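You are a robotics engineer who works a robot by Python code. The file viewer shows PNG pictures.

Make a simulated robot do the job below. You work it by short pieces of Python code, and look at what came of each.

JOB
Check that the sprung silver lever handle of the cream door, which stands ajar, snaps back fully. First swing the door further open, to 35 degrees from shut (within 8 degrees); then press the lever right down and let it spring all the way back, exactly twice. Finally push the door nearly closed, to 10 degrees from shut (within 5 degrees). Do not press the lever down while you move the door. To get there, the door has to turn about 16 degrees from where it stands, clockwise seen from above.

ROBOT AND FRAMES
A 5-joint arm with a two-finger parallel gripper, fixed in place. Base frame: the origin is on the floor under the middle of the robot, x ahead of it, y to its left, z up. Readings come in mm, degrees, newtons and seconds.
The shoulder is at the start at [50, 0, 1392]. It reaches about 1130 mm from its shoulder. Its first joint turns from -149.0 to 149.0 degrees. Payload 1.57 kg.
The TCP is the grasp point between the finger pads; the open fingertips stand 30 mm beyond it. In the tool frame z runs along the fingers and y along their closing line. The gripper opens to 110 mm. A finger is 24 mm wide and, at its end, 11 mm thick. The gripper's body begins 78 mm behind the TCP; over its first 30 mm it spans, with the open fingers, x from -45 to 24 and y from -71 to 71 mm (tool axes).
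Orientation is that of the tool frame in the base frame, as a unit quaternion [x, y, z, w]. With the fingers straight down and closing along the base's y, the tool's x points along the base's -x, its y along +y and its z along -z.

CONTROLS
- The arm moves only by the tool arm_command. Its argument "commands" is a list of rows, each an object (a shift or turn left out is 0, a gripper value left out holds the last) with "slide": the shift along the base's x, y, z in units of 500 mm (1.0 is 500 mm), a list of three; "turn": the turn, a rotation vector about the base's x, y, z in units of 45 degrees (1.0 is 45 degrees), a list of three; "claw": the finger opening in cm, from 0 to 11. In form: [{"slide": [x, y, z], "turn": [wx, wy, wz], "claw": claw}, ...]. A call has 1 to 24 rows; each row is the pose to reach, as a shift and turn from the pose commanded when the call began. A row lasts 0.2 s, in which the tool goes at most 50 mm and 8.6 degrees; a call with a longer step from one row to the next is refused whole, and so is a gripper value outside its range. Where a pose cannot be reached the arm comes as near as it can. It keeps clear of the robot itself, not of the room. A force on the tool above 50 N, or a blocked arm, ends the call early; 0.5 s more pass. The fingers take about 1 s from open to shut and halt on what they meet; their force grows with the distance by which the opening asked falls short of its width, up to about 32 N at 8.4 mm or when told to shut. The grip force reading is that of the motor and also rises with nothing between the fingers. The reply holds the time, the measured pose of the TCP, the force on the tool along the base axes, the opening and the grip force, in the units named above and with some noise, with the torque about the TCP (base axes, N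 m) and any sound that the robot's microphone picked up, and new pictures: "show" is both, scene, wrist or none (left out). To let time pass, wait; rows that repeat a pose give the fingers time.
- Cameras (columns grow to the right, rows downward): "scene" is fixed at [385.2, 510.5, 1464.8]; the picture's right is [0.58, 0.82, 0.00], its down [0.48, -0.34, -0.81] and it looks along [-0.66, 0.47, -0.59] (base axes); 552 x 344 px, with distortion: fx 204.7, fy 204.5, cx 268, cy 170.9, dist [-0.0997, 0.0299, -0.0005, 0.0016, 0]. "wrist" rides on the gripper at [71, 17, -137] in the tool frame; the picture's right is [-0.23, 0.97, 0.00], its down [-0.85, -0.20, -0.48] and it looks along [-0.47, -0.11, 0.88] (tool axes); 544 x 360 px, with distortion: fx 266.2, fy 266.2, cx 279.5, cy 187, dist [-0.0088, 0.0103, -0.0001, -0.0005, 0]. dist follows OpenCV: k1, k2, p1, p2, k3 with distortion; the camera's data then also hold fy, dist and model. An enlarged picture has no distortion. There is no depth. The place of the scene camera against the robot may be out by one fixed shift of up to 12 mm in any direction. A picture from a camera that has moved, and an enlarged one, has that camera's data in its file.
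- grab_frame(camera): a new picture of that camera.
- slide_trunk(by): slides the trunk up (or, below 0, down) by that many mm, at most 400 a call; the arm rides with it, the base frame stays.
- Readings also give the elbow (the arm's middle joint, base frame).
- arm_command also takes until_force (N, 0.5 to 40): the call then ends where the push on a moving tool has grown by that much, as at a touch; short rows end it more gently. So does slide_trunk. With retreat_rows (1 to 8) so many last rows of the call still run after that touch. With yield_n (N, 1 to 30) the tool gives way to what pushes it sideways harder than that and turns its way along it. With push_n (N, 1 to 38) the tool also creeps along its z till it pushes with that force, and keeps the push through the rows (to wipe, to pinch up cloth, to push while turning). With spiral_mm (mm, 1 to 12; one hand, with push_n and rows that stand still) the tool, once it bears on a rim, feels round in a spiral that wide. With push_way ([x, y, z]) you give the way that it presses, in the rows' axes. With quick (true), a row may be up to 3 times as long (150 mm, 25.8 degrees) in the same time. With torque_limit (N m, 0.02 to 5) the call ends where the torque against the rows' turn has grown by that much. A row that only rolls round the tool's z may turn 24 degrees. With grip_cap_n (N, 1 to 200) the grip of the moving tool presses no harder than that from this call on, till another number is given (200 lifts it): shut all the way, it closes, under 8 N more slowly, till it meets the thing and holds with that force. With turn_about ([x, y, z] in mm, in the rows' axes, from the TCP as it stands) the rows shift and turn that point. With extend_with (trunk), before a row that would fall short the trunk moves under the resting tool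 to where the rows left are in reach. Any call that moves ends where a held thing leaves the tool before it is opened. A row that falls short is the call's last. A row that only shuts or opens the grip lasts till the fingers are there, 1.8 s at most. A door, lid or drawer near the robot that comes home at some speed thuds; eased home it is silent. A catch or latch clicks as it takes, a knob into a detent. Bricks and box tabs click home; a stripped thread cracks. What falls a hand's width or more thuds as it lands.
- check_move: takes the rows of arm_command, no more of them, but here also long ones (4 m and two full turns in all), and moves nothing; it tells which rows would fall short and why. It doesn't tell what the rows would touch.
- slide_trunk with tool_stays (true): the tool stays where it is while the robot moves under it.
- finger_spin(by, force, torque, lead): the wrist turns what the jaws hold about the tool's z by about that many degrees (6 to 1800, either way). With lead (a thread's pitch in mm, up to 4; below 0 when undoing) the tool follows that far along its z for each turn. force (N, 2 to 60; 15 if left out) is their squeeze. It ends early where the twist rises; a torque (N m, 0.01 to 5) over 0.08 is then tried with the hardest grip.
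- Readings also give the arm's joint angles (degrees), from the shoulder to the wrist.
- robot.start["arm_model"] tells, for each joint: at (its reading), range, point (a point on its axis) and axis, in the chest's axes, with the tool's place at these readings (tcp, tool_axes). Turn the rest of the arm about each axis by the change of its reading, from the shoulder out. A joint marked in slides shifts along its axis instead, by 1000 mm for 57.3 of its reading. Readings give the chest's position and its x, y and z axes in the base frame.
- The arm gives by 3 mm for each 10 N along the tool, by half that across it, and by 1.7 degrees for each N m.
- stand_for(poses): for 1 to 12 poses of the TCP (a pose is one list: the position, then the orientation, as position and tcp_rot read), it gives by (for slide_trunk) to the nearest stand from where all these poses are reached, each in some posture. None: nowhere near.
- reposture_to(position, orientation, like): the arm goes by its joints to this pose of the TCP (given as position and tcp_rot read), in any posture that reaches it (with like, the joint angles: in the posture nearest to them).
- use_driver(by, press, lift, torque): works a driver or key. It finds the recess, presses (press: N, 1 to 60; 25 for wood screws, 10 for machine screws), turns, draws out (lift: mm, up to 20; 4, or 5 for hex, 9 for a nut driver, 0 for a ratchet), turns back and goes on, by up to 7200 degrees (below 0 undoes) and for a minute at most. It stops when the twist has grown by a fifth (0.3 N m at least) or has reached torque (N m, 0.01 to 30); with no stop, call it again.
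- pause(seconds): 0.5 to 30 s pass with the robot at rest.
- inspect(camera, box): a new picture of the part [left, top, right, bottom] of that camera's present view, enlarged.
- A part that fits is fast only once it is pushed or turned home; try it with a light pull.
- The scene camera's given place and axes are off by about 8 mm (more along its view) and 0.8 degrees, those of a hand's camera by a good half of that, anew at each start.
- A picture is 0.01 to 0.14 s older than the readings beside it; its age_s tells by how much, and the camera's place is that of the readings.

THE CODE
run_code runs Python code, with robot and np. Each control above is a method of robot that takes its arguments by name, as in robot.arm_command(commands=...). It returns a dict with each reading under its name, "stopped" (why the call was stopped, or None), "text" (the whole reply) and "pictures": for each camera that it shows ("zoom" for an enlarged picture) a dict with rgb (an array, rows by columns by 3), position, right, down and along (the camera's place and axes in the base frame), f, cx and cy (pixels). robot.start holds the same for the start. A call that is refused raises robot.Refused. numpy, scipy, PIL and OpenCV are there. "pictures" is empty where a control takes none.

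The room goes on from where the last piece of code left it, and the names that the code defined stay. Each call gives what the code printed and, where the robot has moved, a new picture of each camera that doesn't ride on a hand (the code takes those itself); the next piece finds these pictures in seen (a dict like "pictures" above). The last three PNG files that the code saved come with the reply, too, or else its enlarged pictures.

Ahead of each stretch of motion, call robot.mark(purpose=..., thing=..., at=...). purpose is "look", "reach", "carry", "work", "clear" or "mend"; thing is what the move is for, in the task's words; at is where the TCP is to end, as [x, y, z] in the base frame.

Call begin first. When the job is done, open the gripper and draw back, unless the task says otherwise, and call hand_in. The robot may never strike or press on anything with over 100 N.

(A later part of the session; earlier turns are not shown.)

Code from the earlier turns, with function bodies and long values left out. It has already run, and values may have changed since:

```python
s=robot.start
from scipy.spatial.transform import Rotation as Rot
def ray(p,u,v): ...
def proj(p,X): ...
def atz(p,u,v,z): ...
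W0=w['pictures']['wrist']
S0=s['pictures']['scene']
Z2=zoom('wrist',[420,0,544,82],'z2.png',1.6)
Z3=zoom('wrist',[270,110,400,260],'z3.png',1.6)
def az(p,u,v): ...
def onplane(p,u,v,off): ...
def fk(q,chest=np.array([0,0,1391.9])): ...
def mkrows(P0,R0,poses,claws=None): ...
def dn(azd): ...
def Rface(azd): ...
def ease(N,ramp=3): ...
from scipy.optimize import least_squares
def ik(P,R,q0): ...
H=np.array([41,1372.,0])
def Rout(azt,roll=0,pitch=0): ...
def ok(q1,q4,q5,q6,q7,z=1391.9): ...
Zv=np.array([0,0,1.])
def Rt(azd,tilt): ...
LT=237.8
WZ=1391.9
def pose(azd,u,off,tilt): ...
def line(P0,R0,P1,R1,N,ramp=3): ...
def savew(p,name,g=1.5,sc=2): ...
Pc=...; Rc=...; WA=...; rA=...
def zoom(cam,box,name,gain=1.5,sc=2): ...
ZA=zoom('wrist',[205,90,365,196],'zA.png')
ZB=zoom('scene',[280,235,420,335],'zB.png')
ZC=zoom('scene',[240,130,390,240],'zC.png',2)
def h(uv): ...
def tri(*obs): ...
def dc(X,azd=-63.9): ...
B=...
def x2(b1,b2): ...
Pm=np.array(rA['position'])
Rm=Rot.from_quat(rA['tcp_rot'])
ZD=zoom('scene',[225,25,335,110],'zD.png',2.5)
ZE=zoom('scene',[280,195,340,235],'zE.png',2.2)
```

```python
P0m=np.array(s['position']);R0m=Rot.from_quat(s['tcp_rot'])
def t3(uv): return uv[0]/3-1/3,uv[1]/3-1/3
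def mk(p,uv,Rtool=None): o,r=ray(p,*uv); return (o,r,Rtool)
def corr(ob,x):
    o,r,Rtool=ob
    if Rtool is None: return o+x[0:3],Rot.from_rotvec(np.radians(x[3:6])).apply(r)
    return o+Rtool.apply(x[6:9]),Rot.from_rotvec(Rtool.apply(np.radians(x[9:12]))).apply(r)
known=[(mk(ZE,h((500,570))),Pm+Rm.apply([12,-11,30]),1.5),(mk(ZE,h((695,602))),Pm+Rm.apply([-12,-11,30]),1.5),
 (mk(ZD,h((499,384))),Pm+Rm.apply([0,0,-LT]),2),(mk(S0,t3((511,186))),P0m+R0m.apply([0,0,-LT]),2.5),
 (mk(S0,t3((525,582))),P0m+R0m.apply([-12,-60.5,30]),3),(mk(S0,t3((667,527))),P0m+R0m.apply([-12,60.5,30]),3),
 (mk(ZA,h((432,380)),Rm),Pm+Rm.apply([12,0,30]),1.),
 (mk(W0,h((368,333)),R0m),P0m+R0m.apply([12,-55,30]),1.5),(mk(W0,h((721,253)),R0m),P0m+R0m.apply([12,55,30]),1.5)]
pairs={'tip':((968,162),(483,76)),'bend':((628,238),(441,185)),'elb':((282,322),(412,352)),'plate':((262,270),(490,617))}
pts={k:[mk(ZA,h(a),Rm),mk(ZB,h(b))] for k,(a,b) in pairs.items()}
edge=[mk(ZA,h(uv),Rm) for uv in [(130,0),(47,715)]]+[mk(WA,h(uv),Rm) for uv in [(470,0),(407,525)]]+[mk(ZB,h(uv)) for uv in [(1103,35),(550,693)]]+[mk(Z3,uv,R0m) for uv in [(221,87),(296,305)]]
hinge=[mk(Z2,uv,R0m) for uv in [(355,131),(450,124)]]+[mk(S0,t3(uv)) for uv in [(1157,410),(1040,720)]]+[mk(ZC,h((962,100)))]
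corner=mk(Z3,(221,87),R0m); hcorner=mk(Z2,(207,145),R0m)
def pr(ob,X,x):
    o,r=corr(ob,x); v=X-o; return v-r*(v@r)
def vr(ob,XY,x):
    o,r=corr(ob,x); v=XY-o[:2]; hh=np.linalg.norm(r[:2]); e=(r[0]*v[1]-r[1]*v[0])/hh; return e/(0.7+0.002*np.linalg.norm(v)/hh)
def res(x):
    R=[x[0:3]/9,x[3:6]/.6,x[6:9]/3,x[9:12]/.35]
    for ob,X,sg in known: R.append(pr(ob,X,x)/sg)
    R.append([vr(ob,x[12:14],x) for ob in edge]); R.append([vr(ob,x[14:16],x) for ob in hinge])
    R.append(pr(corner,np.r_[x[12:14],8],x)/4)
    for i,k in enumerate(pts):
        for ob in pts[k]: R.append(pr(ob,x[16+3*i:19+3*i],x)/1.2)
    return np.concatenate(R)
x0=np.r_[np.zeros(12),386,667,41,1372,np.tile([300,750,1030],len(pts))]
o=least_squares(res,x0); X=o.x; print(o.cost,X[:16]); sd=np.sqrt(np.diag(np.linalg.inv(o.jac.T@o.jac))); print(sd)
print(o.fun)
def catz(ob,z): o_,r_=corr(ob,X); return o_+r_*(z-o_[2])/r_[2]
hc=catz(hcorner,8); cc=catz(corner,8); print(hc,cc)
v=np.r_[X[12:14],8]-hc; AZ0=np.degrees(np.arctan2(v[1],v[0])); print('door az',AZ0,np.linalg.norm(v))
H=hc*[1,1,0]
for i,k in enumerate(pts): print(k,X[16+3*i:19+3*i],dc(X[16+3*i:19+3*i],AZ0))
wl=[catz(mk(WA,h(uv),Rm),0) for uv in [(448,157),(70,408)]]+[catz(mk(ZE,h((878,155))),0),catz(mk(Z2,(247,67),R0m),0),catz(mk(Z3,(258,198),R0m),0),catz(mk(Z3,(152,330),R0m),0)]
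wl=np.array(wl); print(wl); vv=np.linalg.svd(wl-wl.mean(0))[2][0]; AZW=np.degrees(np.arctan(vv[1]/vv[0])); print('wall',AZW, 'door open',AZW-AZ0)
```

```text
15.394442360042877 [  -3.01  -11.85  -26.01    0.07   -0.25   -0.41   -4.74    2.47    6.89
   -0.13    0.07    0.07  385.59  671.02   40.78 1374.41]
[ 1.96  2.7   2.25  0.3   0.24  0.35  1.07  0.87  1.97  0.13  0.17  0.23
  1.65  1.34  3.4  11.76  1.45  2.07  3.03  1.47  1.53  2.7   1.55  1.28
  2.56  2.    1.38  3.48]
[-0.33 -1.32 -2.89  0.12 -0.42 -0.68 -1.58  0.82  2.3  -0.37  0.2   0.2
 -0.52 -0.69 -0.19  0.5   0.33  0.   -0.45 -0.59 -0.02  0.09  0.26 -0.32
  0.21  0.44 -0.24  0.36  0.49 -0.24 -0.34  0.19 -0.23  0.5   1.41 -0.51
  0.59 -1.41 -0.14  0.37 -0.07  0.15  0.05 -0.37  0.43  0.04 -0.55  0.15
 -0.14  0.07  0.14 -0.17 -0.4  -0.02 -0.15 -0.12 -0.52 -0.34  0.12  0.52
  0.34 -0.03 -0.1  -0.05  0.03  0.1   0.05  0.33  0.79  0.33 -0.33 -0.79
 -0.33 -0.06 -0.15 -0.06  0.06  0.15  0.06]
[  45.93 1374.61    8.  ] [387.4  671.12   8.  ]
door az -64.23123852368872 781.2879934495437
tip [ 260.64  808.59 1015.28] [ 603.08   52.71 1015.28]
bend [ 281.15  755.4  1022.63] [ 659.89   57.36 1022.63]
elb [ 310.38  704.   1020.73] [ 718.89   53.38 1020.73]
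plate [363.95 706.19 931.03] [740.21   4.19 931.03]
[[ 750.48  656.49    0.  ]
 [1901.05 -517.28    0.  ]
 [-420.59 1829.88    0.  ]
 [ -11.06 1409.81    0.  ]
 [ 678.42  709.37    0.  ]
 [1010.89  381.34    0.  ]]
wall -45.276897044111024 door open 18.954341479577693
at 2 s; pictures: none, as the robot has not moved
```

```python
P1,R1=pose(AZ0,675,33,20)
rows=mkrows(Pc,Rc,line(Pc,Rc,P1,R1,6))
c=robot.check_move(commands=rows)['text']; print(c)
if 'fall short' not in c:
    robot.mark(purpose='reach',thing='silver lever handle',at=[P1[0],P1[1],1033.])
    r=robot.arm_command(commands=rows,show='both'); print(r['text']); Pc,Rc=P1,R1
    rB=r; WB=r['pictures']['wrist']; savew(WB,'wB.png')
    ZF=zoom('wrist',[195,30,375,150],'zF.png'); ZG=zoom('scene',[295,200,435,330],'zG.png')
```

```text
rows 6 max step 24.8 0.09
every row is in reach
t: 4.0
position: [310.6, 751.5, 1168.0]
tcp_rot: [-0.22, 0.96, 0.038, 0.169]
ft_force: [-0.3, 0.2, -0.5]
moment: [0.02, 0.01, -0.01]
gripper_width: 0.0
grasp_force: 23.3
joint angles: [-75.4, 0.0, 0.0, 12.6, -15.4, -77.3, 51.2]
elbow: [214.2, 621.3, 1393.6]
joints allow a turn about the tool's z of: [120.0, -220.0]
trunk travel left (down, up): [-887.0, 83.0]
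chest position: [-0.0, -0.0, 1391.9]
chest axes: [[1.0, 0.0, 0.0001], [0.0, 1.0, -0.0001], [-0.0001, 0.0001, 1.0]]
at 4 s; pictures: scene, wB.png, zF.png, zG.png
```

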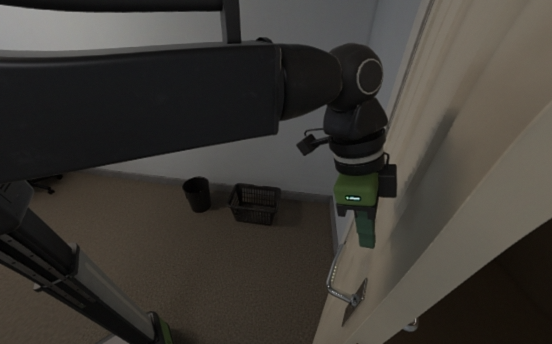

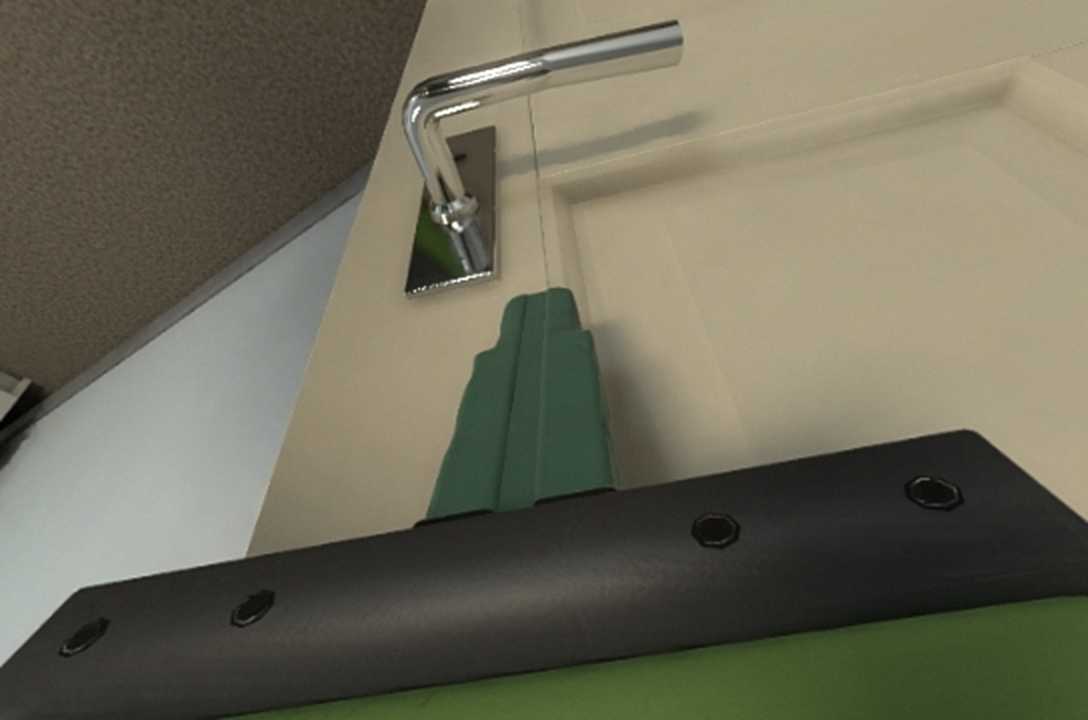

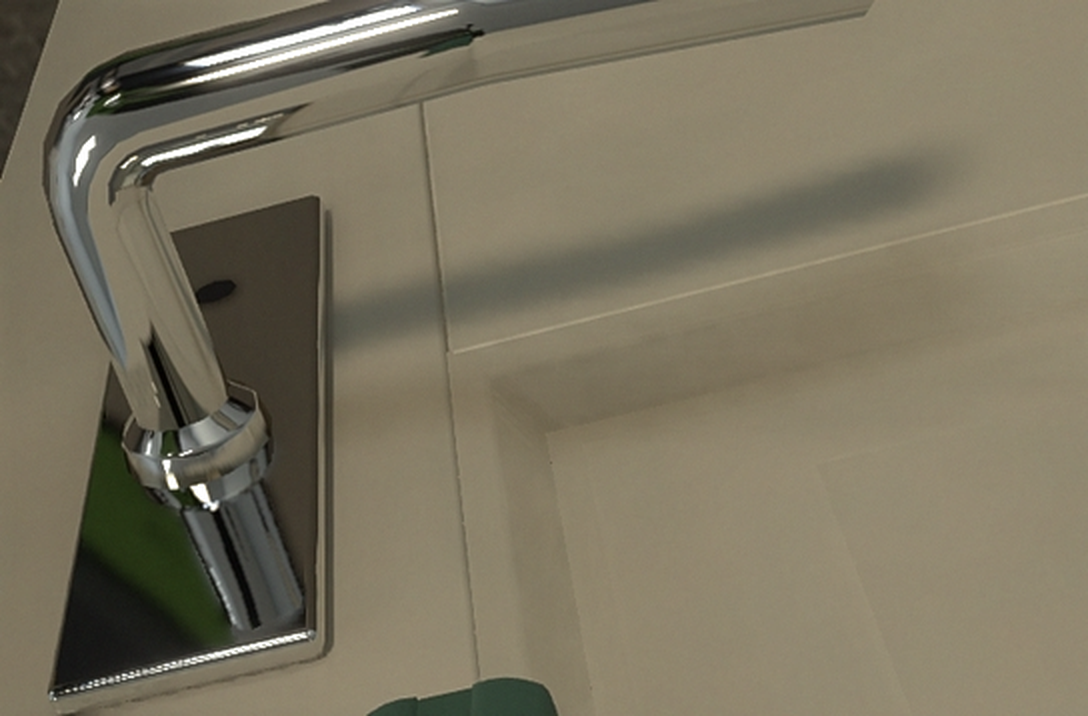

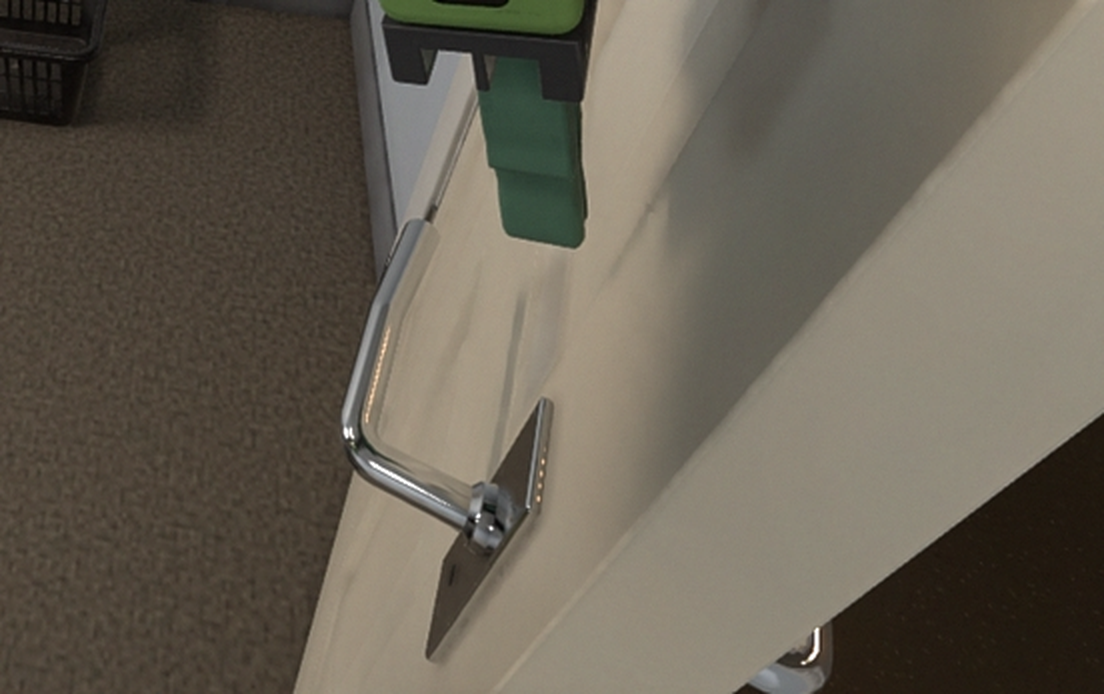

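```python
PB=np.array(rB['position']);RB=Rot.from_quat(rB['tcp_rot'])
known+= [(mk(ZG,h((504,236))),PB+RB.apply([12,-11,30]),1.5),(mk(ZG,h((580,249))),PB+RB.apply([-12,-11,30]),1.5)]
pts['tip'].append(mk(WB,h((679,42)),RB)); pts['bend'].append(mk(WB,h((546,69)),RB)); pts['elb'].append(mk(ZF,h((98,128)),RB))
pts['ptn']=[mk(ZF,h((50,692)),RB),mk(ZB,h((617,428)))]
pts['ptf']=[mk(ZF,h((313,630)),RB),mk(ZB,h((636,287)))]
pts['j1']=[mk(ZF,h((449,352)),RB),mk(ZA,h((577,428)),Rm)]
pts['j2']=[mk(WB,h((1027,57)),RB),mk(WA,h((966,224)),Rm)]
pts['collar']=[mk(ZF,h((190,420)),RB),mk(ZB,h((548,438)))]
edge+=[mk(WB,h(uv),RB) for uv in [(429,0),(246,555)]]
x0=np.r_[np.zeros(12),386,667,41,1372,np.tile([300,750,1030],len(pts))]
o=least_squares(res,x0); X=o.x; print(o.cost,X[:16])
hc=catz(hcorner,8); v=np.r_[X[12:14],8]-hc; AZ0=np.degrees(np.arctan2(v[1],v[0])); H=hc*[1,1,0]; print(H,AZ0)
F={}
for i,k in enumerate(pts): F[k]=dc(X[16+3*i:19+3*i],AZ0); print(k,F[k],[round(np.linalg.norm(pr(ob,X[16+3*i:19+3*i],X)),1) for ob in pts[k]])
print('tcp',dc(PB,AZ0),dc(Pc,AZ0))
```

```text
32.538162872865406 [  -1.36  -12.08  -25.93    0.16   -0.2    -0.3    -5.48    1.4    10.
   -0.13    0.     -0.36  386.76  672.68   38.03 1380.08]
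[  42.15 1372.91    0.  ] -63.79636752832148
tip [ 602.01   52.81 1014.47] [np.float64(1.2), np.float64(0.4), np.float64(1.5)]
bend [ 658.97   57.98 1021.88] [np.float64(1.1), np.float64(0.5), np.float64(1.4)]
elb [ 716.9    54.68 1018.41] [np.float64(2.8), np.float64(1.9), np.float64(3.5)]
plate [740.05   4.68 931.27] [np.float64(0.3), np.float64(0.3)]
ptn [ 739.24    4.42 1076.08] [np.float64(0.6), np.float64(0.6)]
ptf [ 698.4     4.29 1075.62] [np.float64(0.4), np.float64(0.4)]
j1 [ 675.24    2.05 1001.79] [np.float64(1.0), np.float64(1.0)]
j2 [ 435.92    3.08 1002.24] [np.float64(1.1), np.float64(1.1)]
collar [ 719.28    9.69 1015.8 ] [np.float64(1.0), np.float64(1.0)]
tcp [ 676.08   33.53 1168.  ] [ 674.87   33.98 1168.44]
at 4 s; pictures: none, as the robot has not moved
```

```python
r=robot.slide_trunk(by=-138); print(r['text'])
WZ-=138; Pc=Pc-138*Zv
ZH=zoom('scene',[285,200,425,330],'zH.png'); WC=robot.grab_frame(camera='wrist')['pictures']['wrist']; savew(WC,'wC.png'); rC=r
```

```text
t: 6.0
position: [311.2, 751.1, 1030.8]
tcp_rot: [-0.22, 0.96, 0.039, 0.169]
ft_force: [-0.2, -0.6, 0.2]
moment: [-0.01, 0.01, 0.0]
gripper_width: 0.0
grasp_force: 23.1
joint angles: [-75.4, 0.0, 0.0, 12.6, -15.5, -77.2, 51.2]
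elbow: [210.6, 618.1, 1254.8]
trunk travel left (down, up): [-749.0, 221.0]
chest position: [-0.2, 0.6, 1253.1]
chest axes: [[1.0, 0.0, 0.0002], [0.0, 1.0, -0.0002], [-0.0002, 0.0002, 1.0]]
at 6 s; pictures: scene, zH.png, wC.png
```

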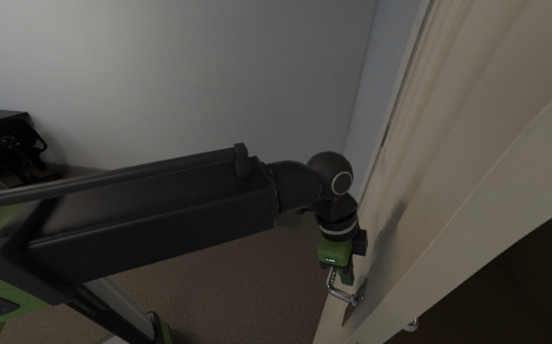

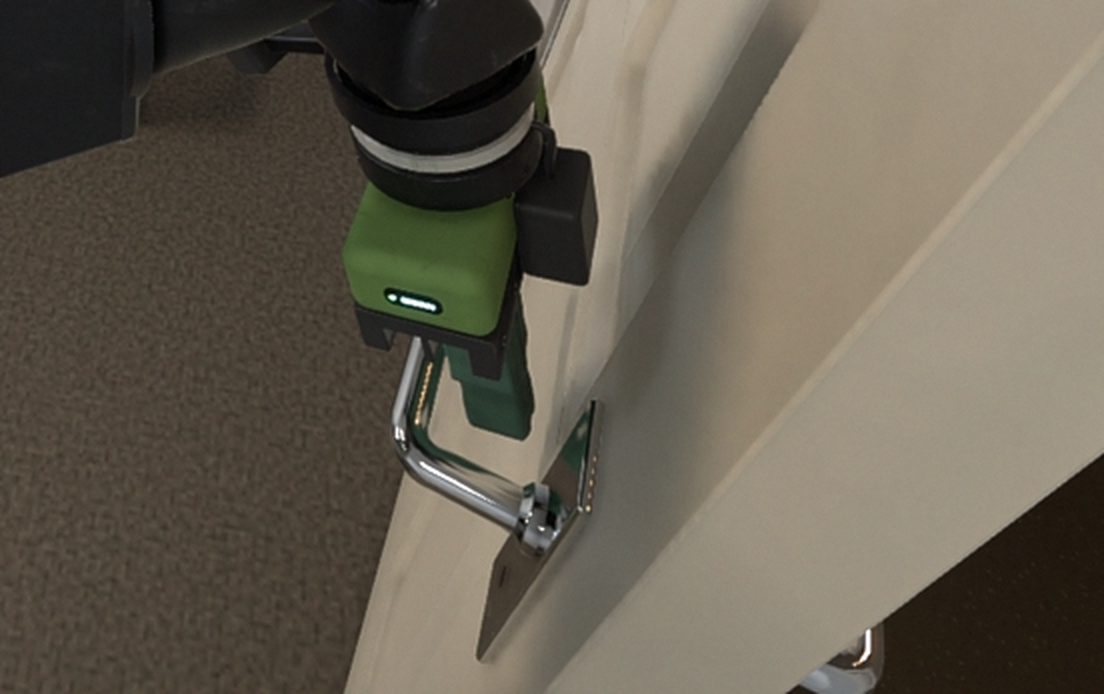

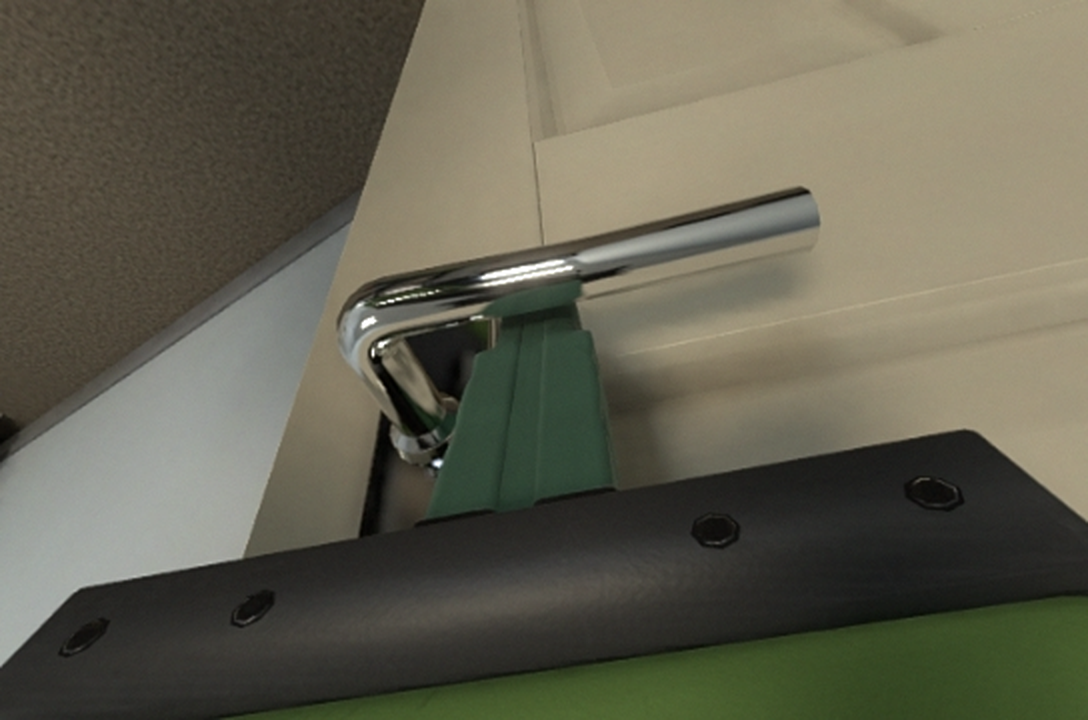

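```python
AZ1=-80.1
poses=[]
for t in ease(22,6):
    poses.append(pose(AZ0+(AZ1-AZ0)*t,675,34+6*min(1,t*4),20))
rows=mkrows(Pc,Rc,poses)
c=robot.check_move(commands=rows)['text']; print(c)
if 'fall short' not in c:
    robot.mark(purpose='work',thing='cream door',at=poses[-1][0].tolist())
    r=robot.arm_command(commands=rows,show='both'); print(r['text']); Pc,Rc=poses[-1]
    rD=r; WD=r['pictures']['wrist']; savew(WD,'wD.png'); SD=r['pictures']['scene']; savew(SD,'sD.png')
```

```text
rows 22 max step 13.0 0.99
every row is in reach
t: 10.6
position: [120.0, 701.4, 1031.0]
tcp_rot: [-0.085, 0.981, 0.015, 0.174]
ft_force: [0.6, -0.6, 0.4]
moment: [-0.03, -0.01, -0.01]
gripper_width: 0.0
grasp_force: 22.8
joint angles: [-90.9, 0.0, 0.0, 9.6, -19.9, -86.9, 81.5]
elbow: [38.2, 587.8, 1254.6]
joints allow a turn about the tool's z of: [90.0, -250.0]
trunk travel left (down, up): [-749.0, 221.0]
chest position: [-1.0, -0.2, 1254.0]
chest axes: [[1.0, 0.0, 0.0002], [0.0, 1.0, 0.0], [-0.0002, 0.0, 1.0]]
at 11 s; pictures: scene, wD.png, sD.png
```

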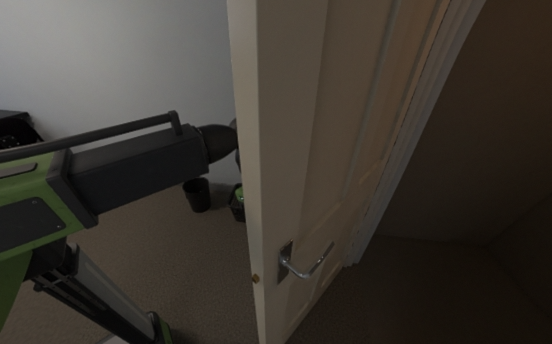

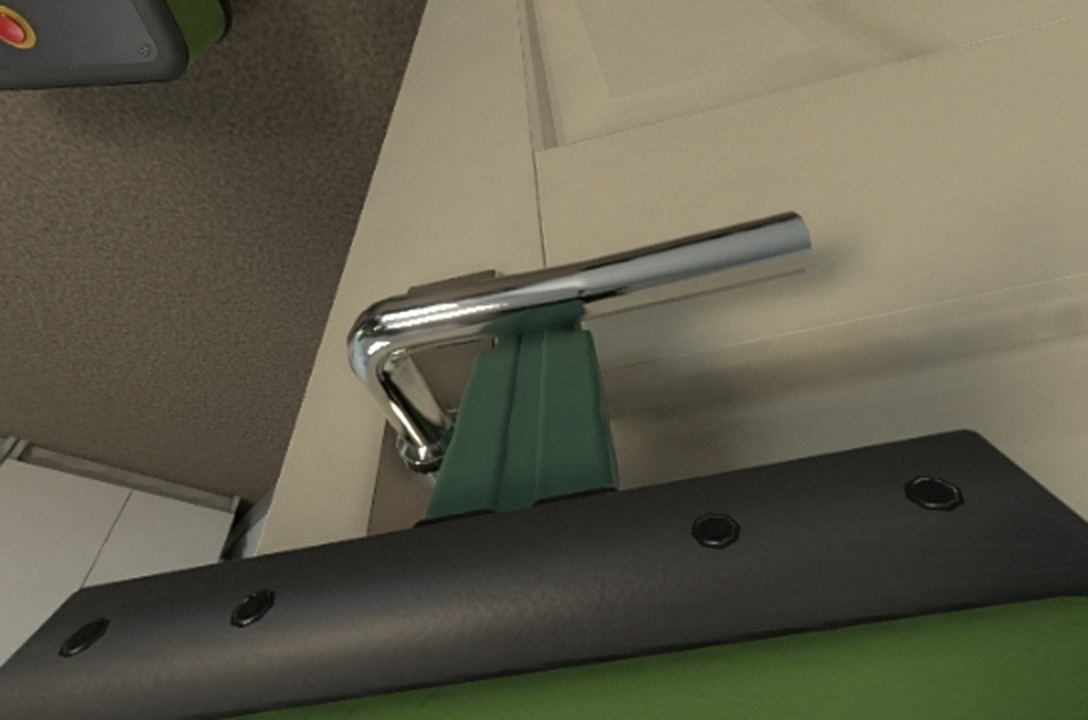

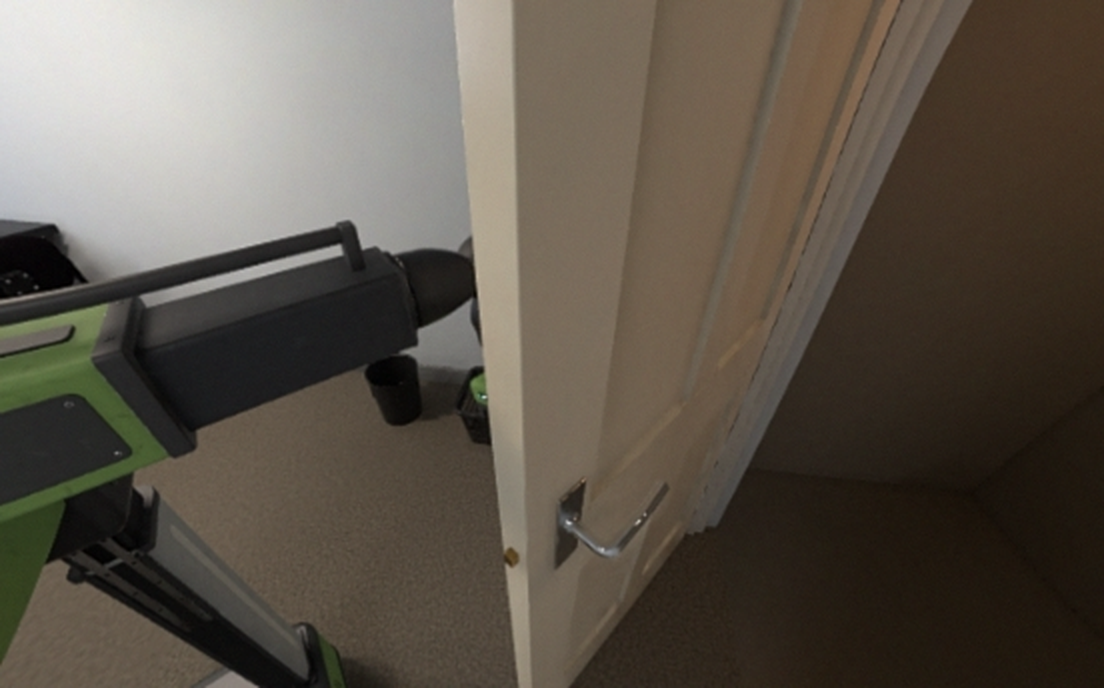

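```python
DW=np.linalg.norm(X[12:14]-H[:2])
def door_from_edge(obs):
    out=[]
    for ob in obs:
        f=lambda a:[vr(ob,(H+dn(a[0])[0]*DW)[:2],X)]
        out.append(least_squares(f,[-70.]).x[0])
    return np.array(out)
a=door_from_edge([mk(SD,h(uv)) for uv in [(454,5),(472,240),(519,685)]]); print('door az',a,'open',AZW-a)
RD=Rot.from_quat(rD['tcp_rot']);RC=Rot.from_quat(rC['tcp_rot'])
for nm,uv,z in [('tip',(802,240),F['tip'][2]),('bend',(580,293),F['bend'][2])]: print(nm,dc(catz(mk(WD,h(uv),RD),z),AZ1))
ZR0=zoom('scene',[240,225,360,305],'zR0.png',2)
P1,R1=None,None
d,n=dn(AZ1); tgt=H+d*641+n*58+Zv*1069
robot.mark(purpose='reach',thing='silver lever handle',at=tgt.tolist())
r=robot.slide_trunk(by=52); WZ+=52; Pc=Pc+52*Zv; print(r['position'],r['ft_force'],r['stopped'])
P1,R1=pose(AZ1,641,58,4)
rows=mkrows(Pc,Rc,line(Pc,Rc,P1,R1,5))
c=robot.check_move(commands=rows)['text']; print(c)
if 'fall short' not in c and not r['stopped']:
    r=robot.arm_command(commands=rows,show='both'); print(r['text']); Pc,Rc=P1,R1
    rE=r; WE=r['pictures']['wrist']; savew(WE,'wE.png')
```

```text
door az [-80.46 -80.48 -79.91] open [35.18 35.2  34.64]
tip [ 602.41   52.33 1014.47]
bend [ 662.02   56.68 1021.88]
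[118.8, 701.6, 1082.1] [-0.4, -0.3, -0.1] None
rows 5 max step 14.7 5.76
every row is in reach
t: 13.2
position: [95.8, 732.1, 1067.8]
tcp_rot: [-0.086, 0.996, 0.002, 0.037]
ft_force: [-0.7, -0.2, 0.1]
moment: [-0.03, -0.01, -0.02]
gripper_width: 0.0
grasp_force: 22.6
joint angles: [-87.8, 0.0, 0.0, 12.1, -4.1, -89.3, 77.8]
elbow: [74.0, 631.0, 1305.8]
joints allow a turn about the tool's z of: [90.0, -250.0]
trunk travel left (down, up): [-801.0, 169.0]
chest position: [-1.0, 1.1, 1305.6]
chest axes: [[1.0, 0.0, 0.0002], [0.0, 1.0, 0.0], [-0.0002, 0.0, 1.0]]
at 13 s; pictures: scene, zR0.png, wE.png
```

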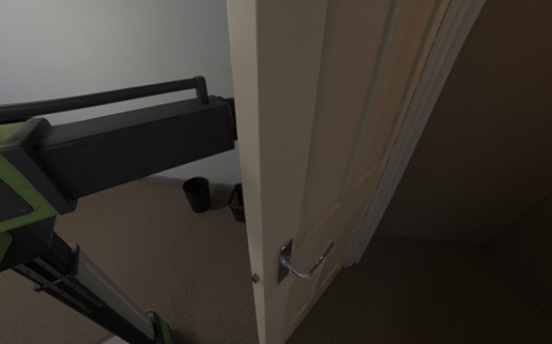

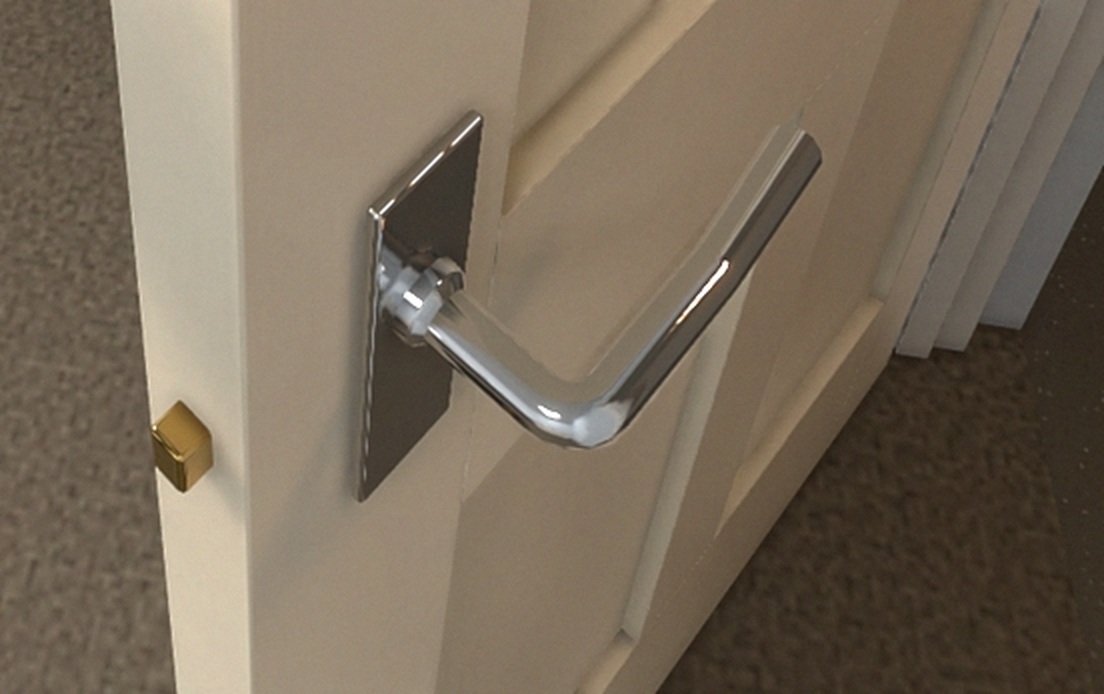

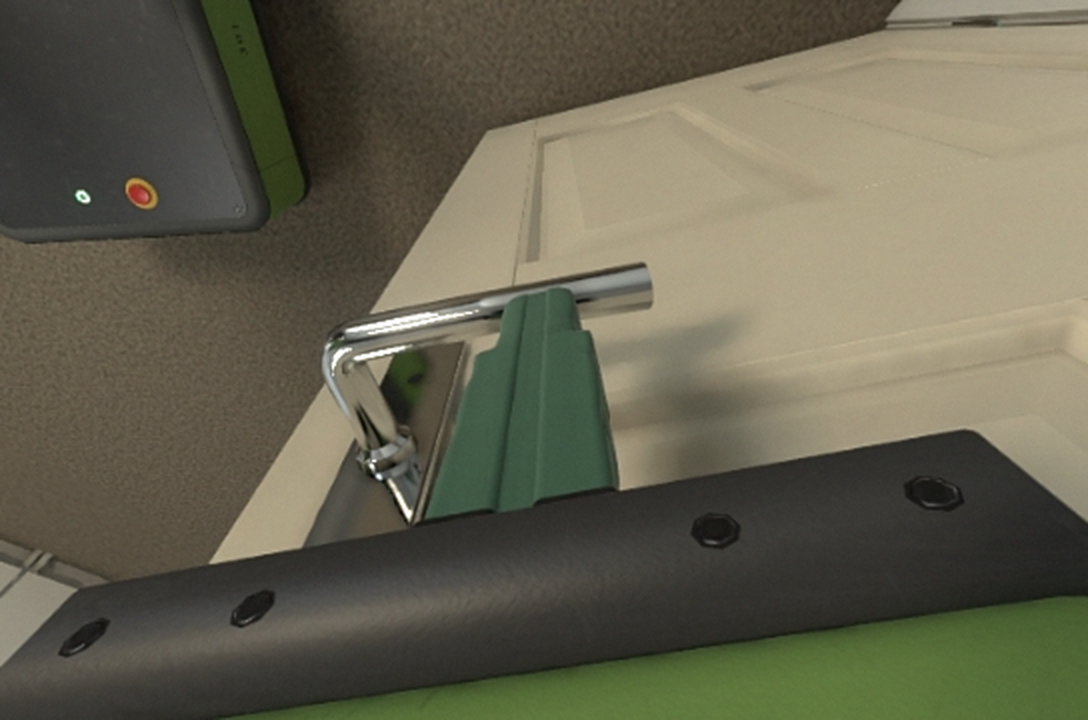

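```python
RE=Rot.from_quat(rE['tcp_rot'])
for nm,uv,z in [('tip',(648,286),F['tip'][2]),('bend',(482,313),F['bend'][2])]: print(nm,dc(catz(mk(WE,h(uv),RE),z),AZ1))
print('fingertip',dc(np.array(rE['position'])+RE.apply([0,0,30]),AZ1))
lev=dc(catz(mk(WE,h((482,313)),RE),F['bend'][2]),AZ1)
if abs(lev[1]-57)<4:
    robot.mark(purpose='work',thing='silver lever handle',at=(Pc-65*Zv).tolist())
    r=robot.slide_trunk(by=-38); print(r['text'])
    ZR1=zoom('scene',[240,225,360,305],'zR1.png',2); WF=robot.grab_frame(camera='wrist')['pictures']['wrist']; savew(WF,'wF.png')
```

```text
tip [ 603.52   52.27 1014.47]
bend [ 662.44   58.64 1021.88]
fingertip [ 640.56   55.11 1037.88]
t: 14.2
position: [95.8, 731.4, 1030.9]
tcp_rot: [-0.087, 0.996, 0.001, 0.036]
ft_force: [0.2, -0.1, 2.7]
moment: [-0.04, -0.03, -0.01]
gripper_width: 0.0
grasp_force: 23.1
joint angles: [-87.8, 0.0, 0.0, 12.0, -4.1, -89.4, 77.8]
elbow: [74.8, 630.0, 1269.9]
trunk travel left (down, up): [-763.0, 207.0]
chest position: [-0.4, 0.8, 1267.9]
chest axes: [[1.0, 0.0, 0.0003], [0.0, 1.0, 0.0], [-0.0003, 0.0, 1.0]]
at 14 s; pictures: scene, zR1.png, wF.png
```

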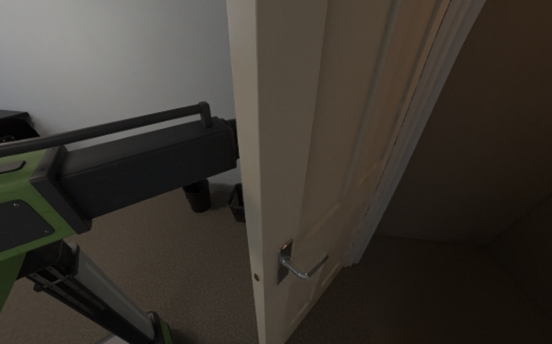

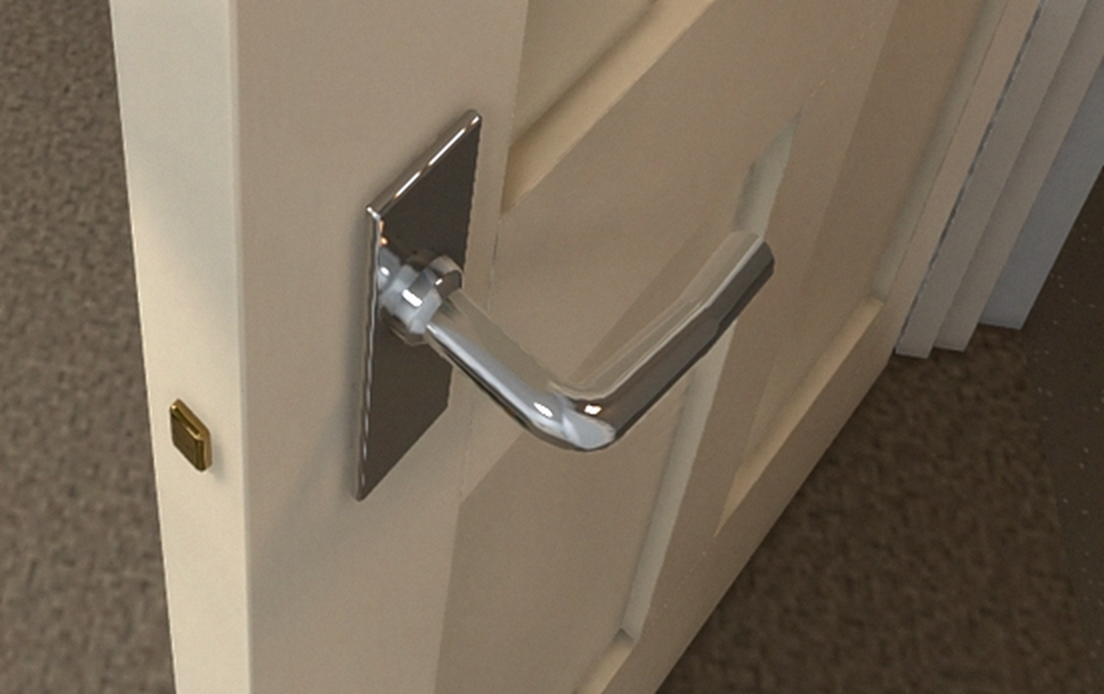

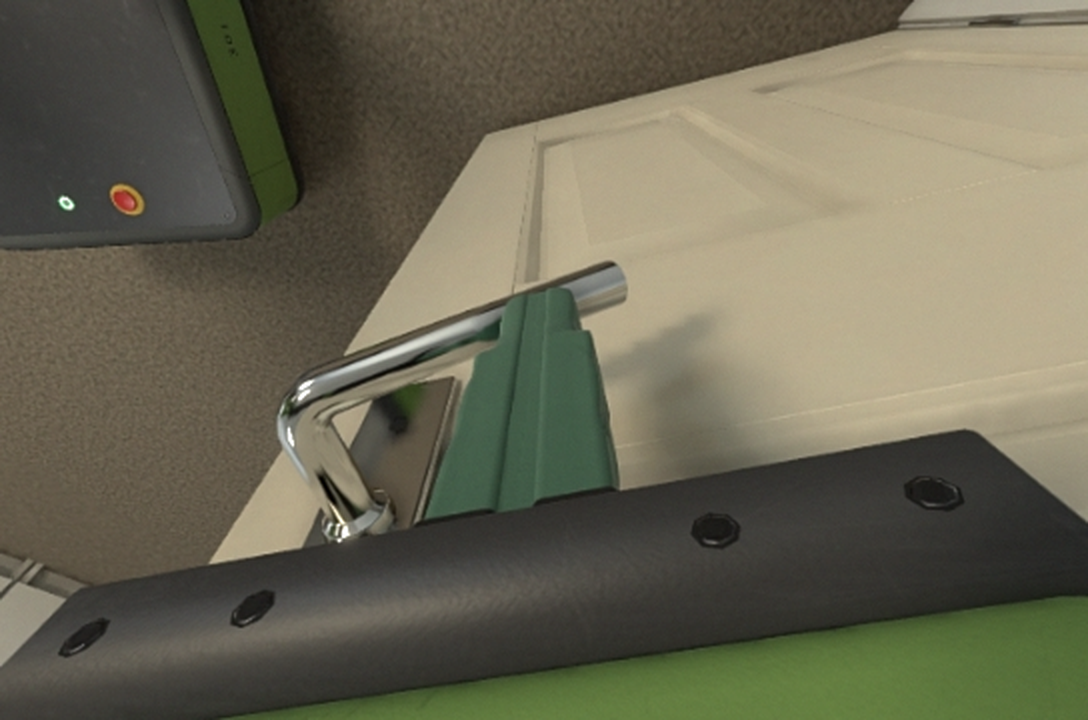

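```python
r=robot.slide_trunk(by=-48,until_force=6); print(r['text']); rG=r
ZR2=zoom('scene',[240,225,360,305],'zR2.png',2); WG=robot.grab_frame(camera='wrist')['pictures']['wrist']; savew(WG,'wG.png')
```

```text
t: 17.0
position: [94.5, 733.7, 1003.5]
tcp_rot: [-0.088, 0.995, 0.003, 0.037]
ft_force: [0.7, 4.9, 1.7]
moment: [0.12, -0.01, 0.0]
gripper_width: 0.0
grasp_force: 23.1
joint angles: [-87.8, 0.0, 0.0, 12.1, -4.1, -89.1, 77.8]
elbow: [74.5, 631.6, 1241.5]
trunk travel left (down, up): [-735.0, 235.0]
chest position: [-0.5, 0.3, 1239.9]
chest axes: [[1.0, 0.0, 0.0003], [0.0, 1.0, -0.0001], [-0.0003, 0.0001, 1.0]]
stopped: the force on the tool changed by as much as was asked; the commanded pose is now the measured one
at 17 s; pictures: scene, zR2.png, wG.png
```

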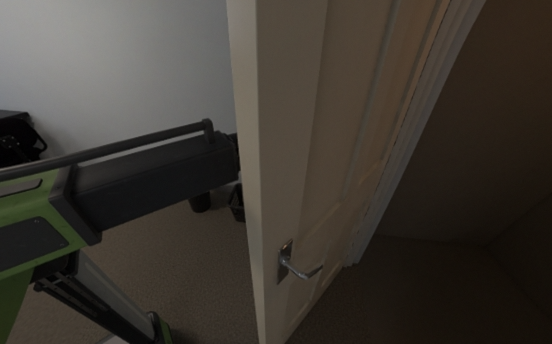

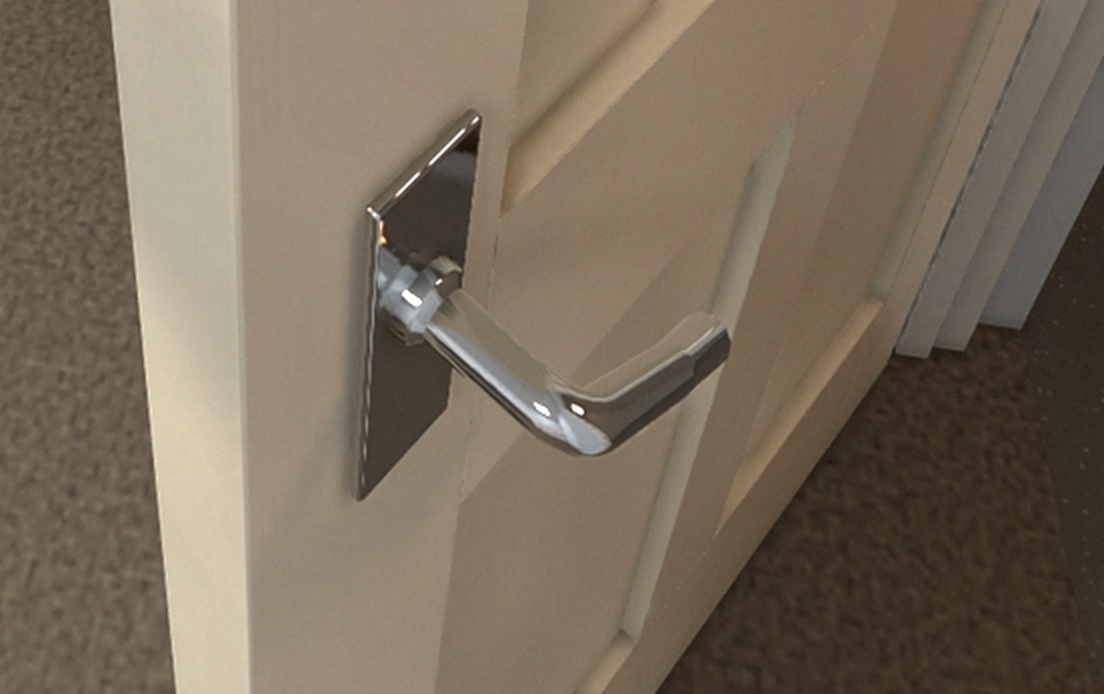

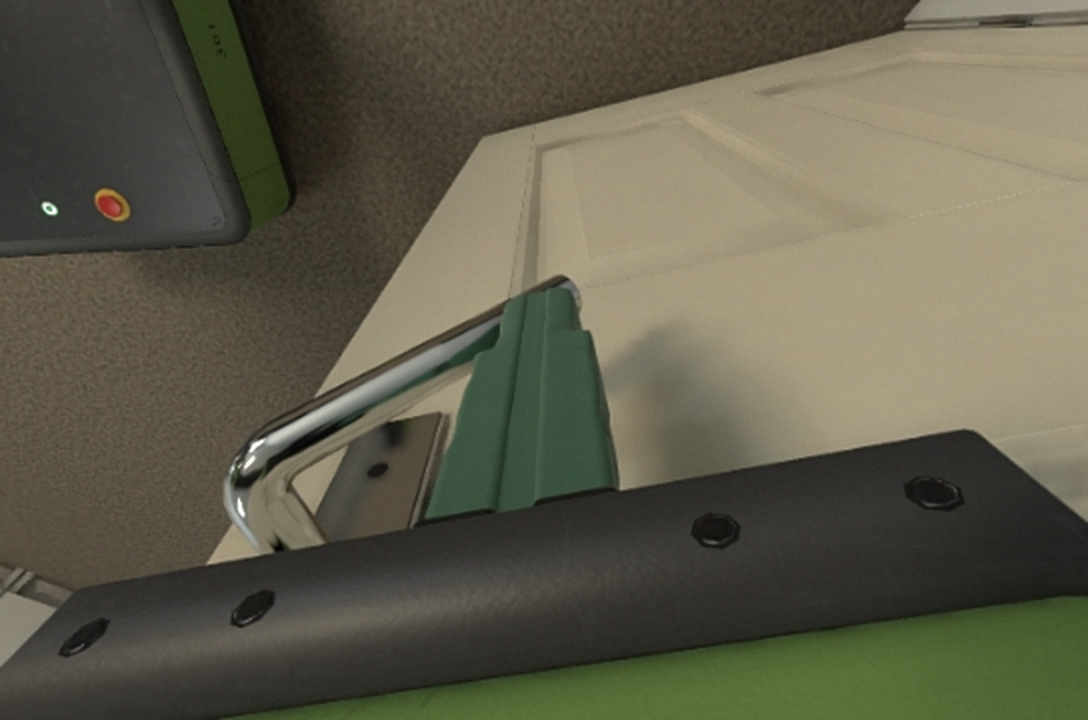

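```python
def lever_angle(p,uv):
    ob=mk(p,h(uv)); d,n=dn(AZ1)
    def f(a):
        t=np.radians(a[0]); return pr(ob,H+d*(719.3-117*np.cos(t))+n*a[1]+Zv*(1018-117*np.sin(t)),X)
    o=least_squares(f,[10,-88.]); return o.x
for p,uv in [(ZR0,(800,143)),(ZR1,(753,253)),(ZR2,(710,335))]: print(lever_angle(p,uv))
r=robot.slide_trunk(by=-4); print(r['text']); rH=r
ZR3=zoom('scene',[240,225,360,305],'zR3.png',2)
```

```text
[  1.35 -92.71]
[ 24.78 -92.38]
[ 40.14 -92.35]
t: 17.6
position: [94.6, 730.2, 999.5]
tcp_rot: [-0.088, 0.995, 0.003, 0.037]
ft_force: [0.3, 1.1, 15.5]
moment: [-0.09, -0.04, 0.03]
gripper_width: 0.0
grasp_force: 23.1
joint angles: [-87.8, 0.0, 0.0, 12.0, -4.1, -89.2, 77.8]
elbow: [73.6, 625.7, 1234.5]
trunk travel left (down, up): [-731.0, 239.0]
chest position: [-0.1, 0.1, 1236.4]
chest axes: [[1.0, 0.0, 0.0004], [0.0, 1.0, 0.001], [-0.0004, -0.001, 1.0]]
at 18 s; pictures: scene, zR3.png
```

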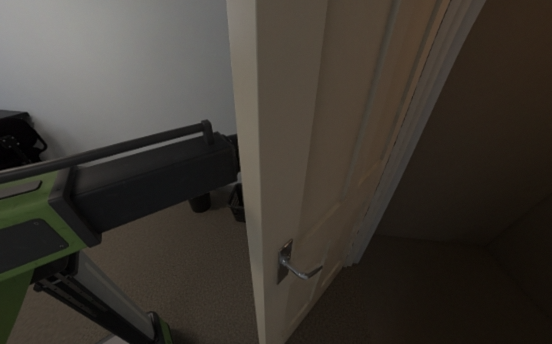

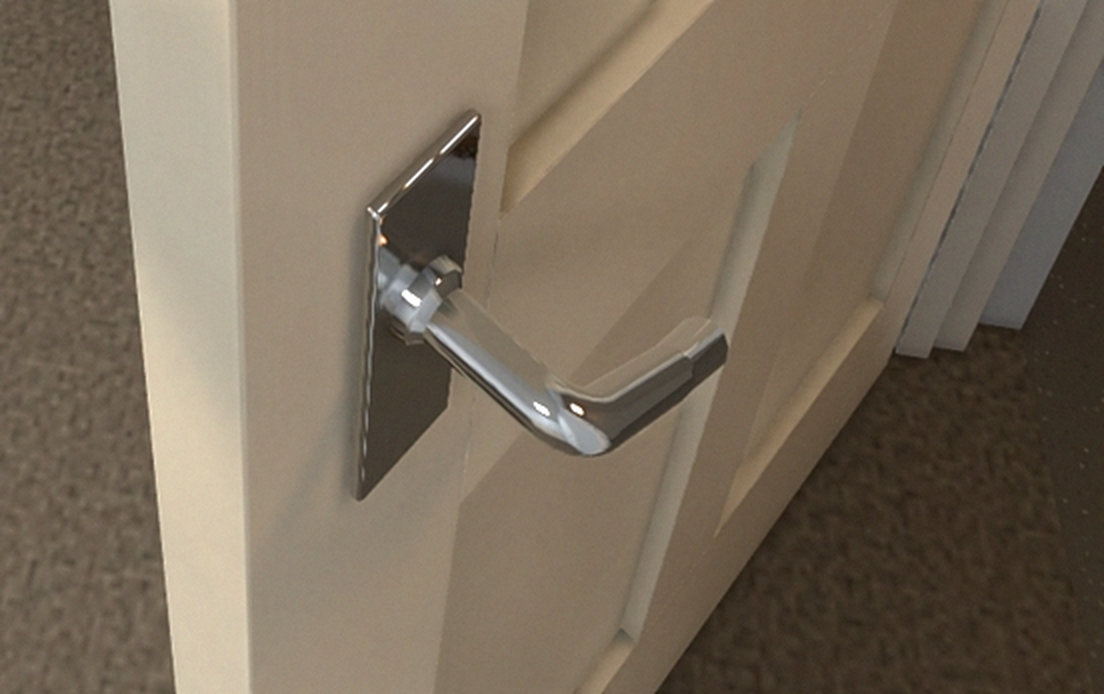

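```python
robot.mark(purpose='clear',thing='silver lever handle',at=[95.5,732,1069.])
r=robot.slide_trunk(by=70); print(r['text']); rI=r
ZR4=zoom('scene',[240,225,360,305],'zR4.png',2); WI=robot.grab_frame(camera='wrist')['pictures']['wrist']; savew(WI,'wI.png')
```

```text
t: 18.9
position: [96.8, 731.9, 1068.0]
tcp_rot: [-0.087, 0.996, 0.002, 0.036]
ft_force: [0.5, -0.1, 0.2]
moment: [0.0, 0.01, -0.04]
gripper_width: 0.0
grasp_force: 22.9
joint angles: [-87.8, 0.0, 0.0, 12.0, -4.1, -89.3, 77.8]
elbow: [74.6, 628.3, 1307.0]
trunk travel left (down, up): [-801.0, 169.0]
chest position: [-1.6, -0.0, 1305.4]
chest axes: [[1.0, 0.0, 0.0003], [0.0, 1.0, -0.0002], [-0.0003, 0.0002, 1.0]]
heard: thud
at 19 s; pictures: scene, zR4.png, wI.png
```

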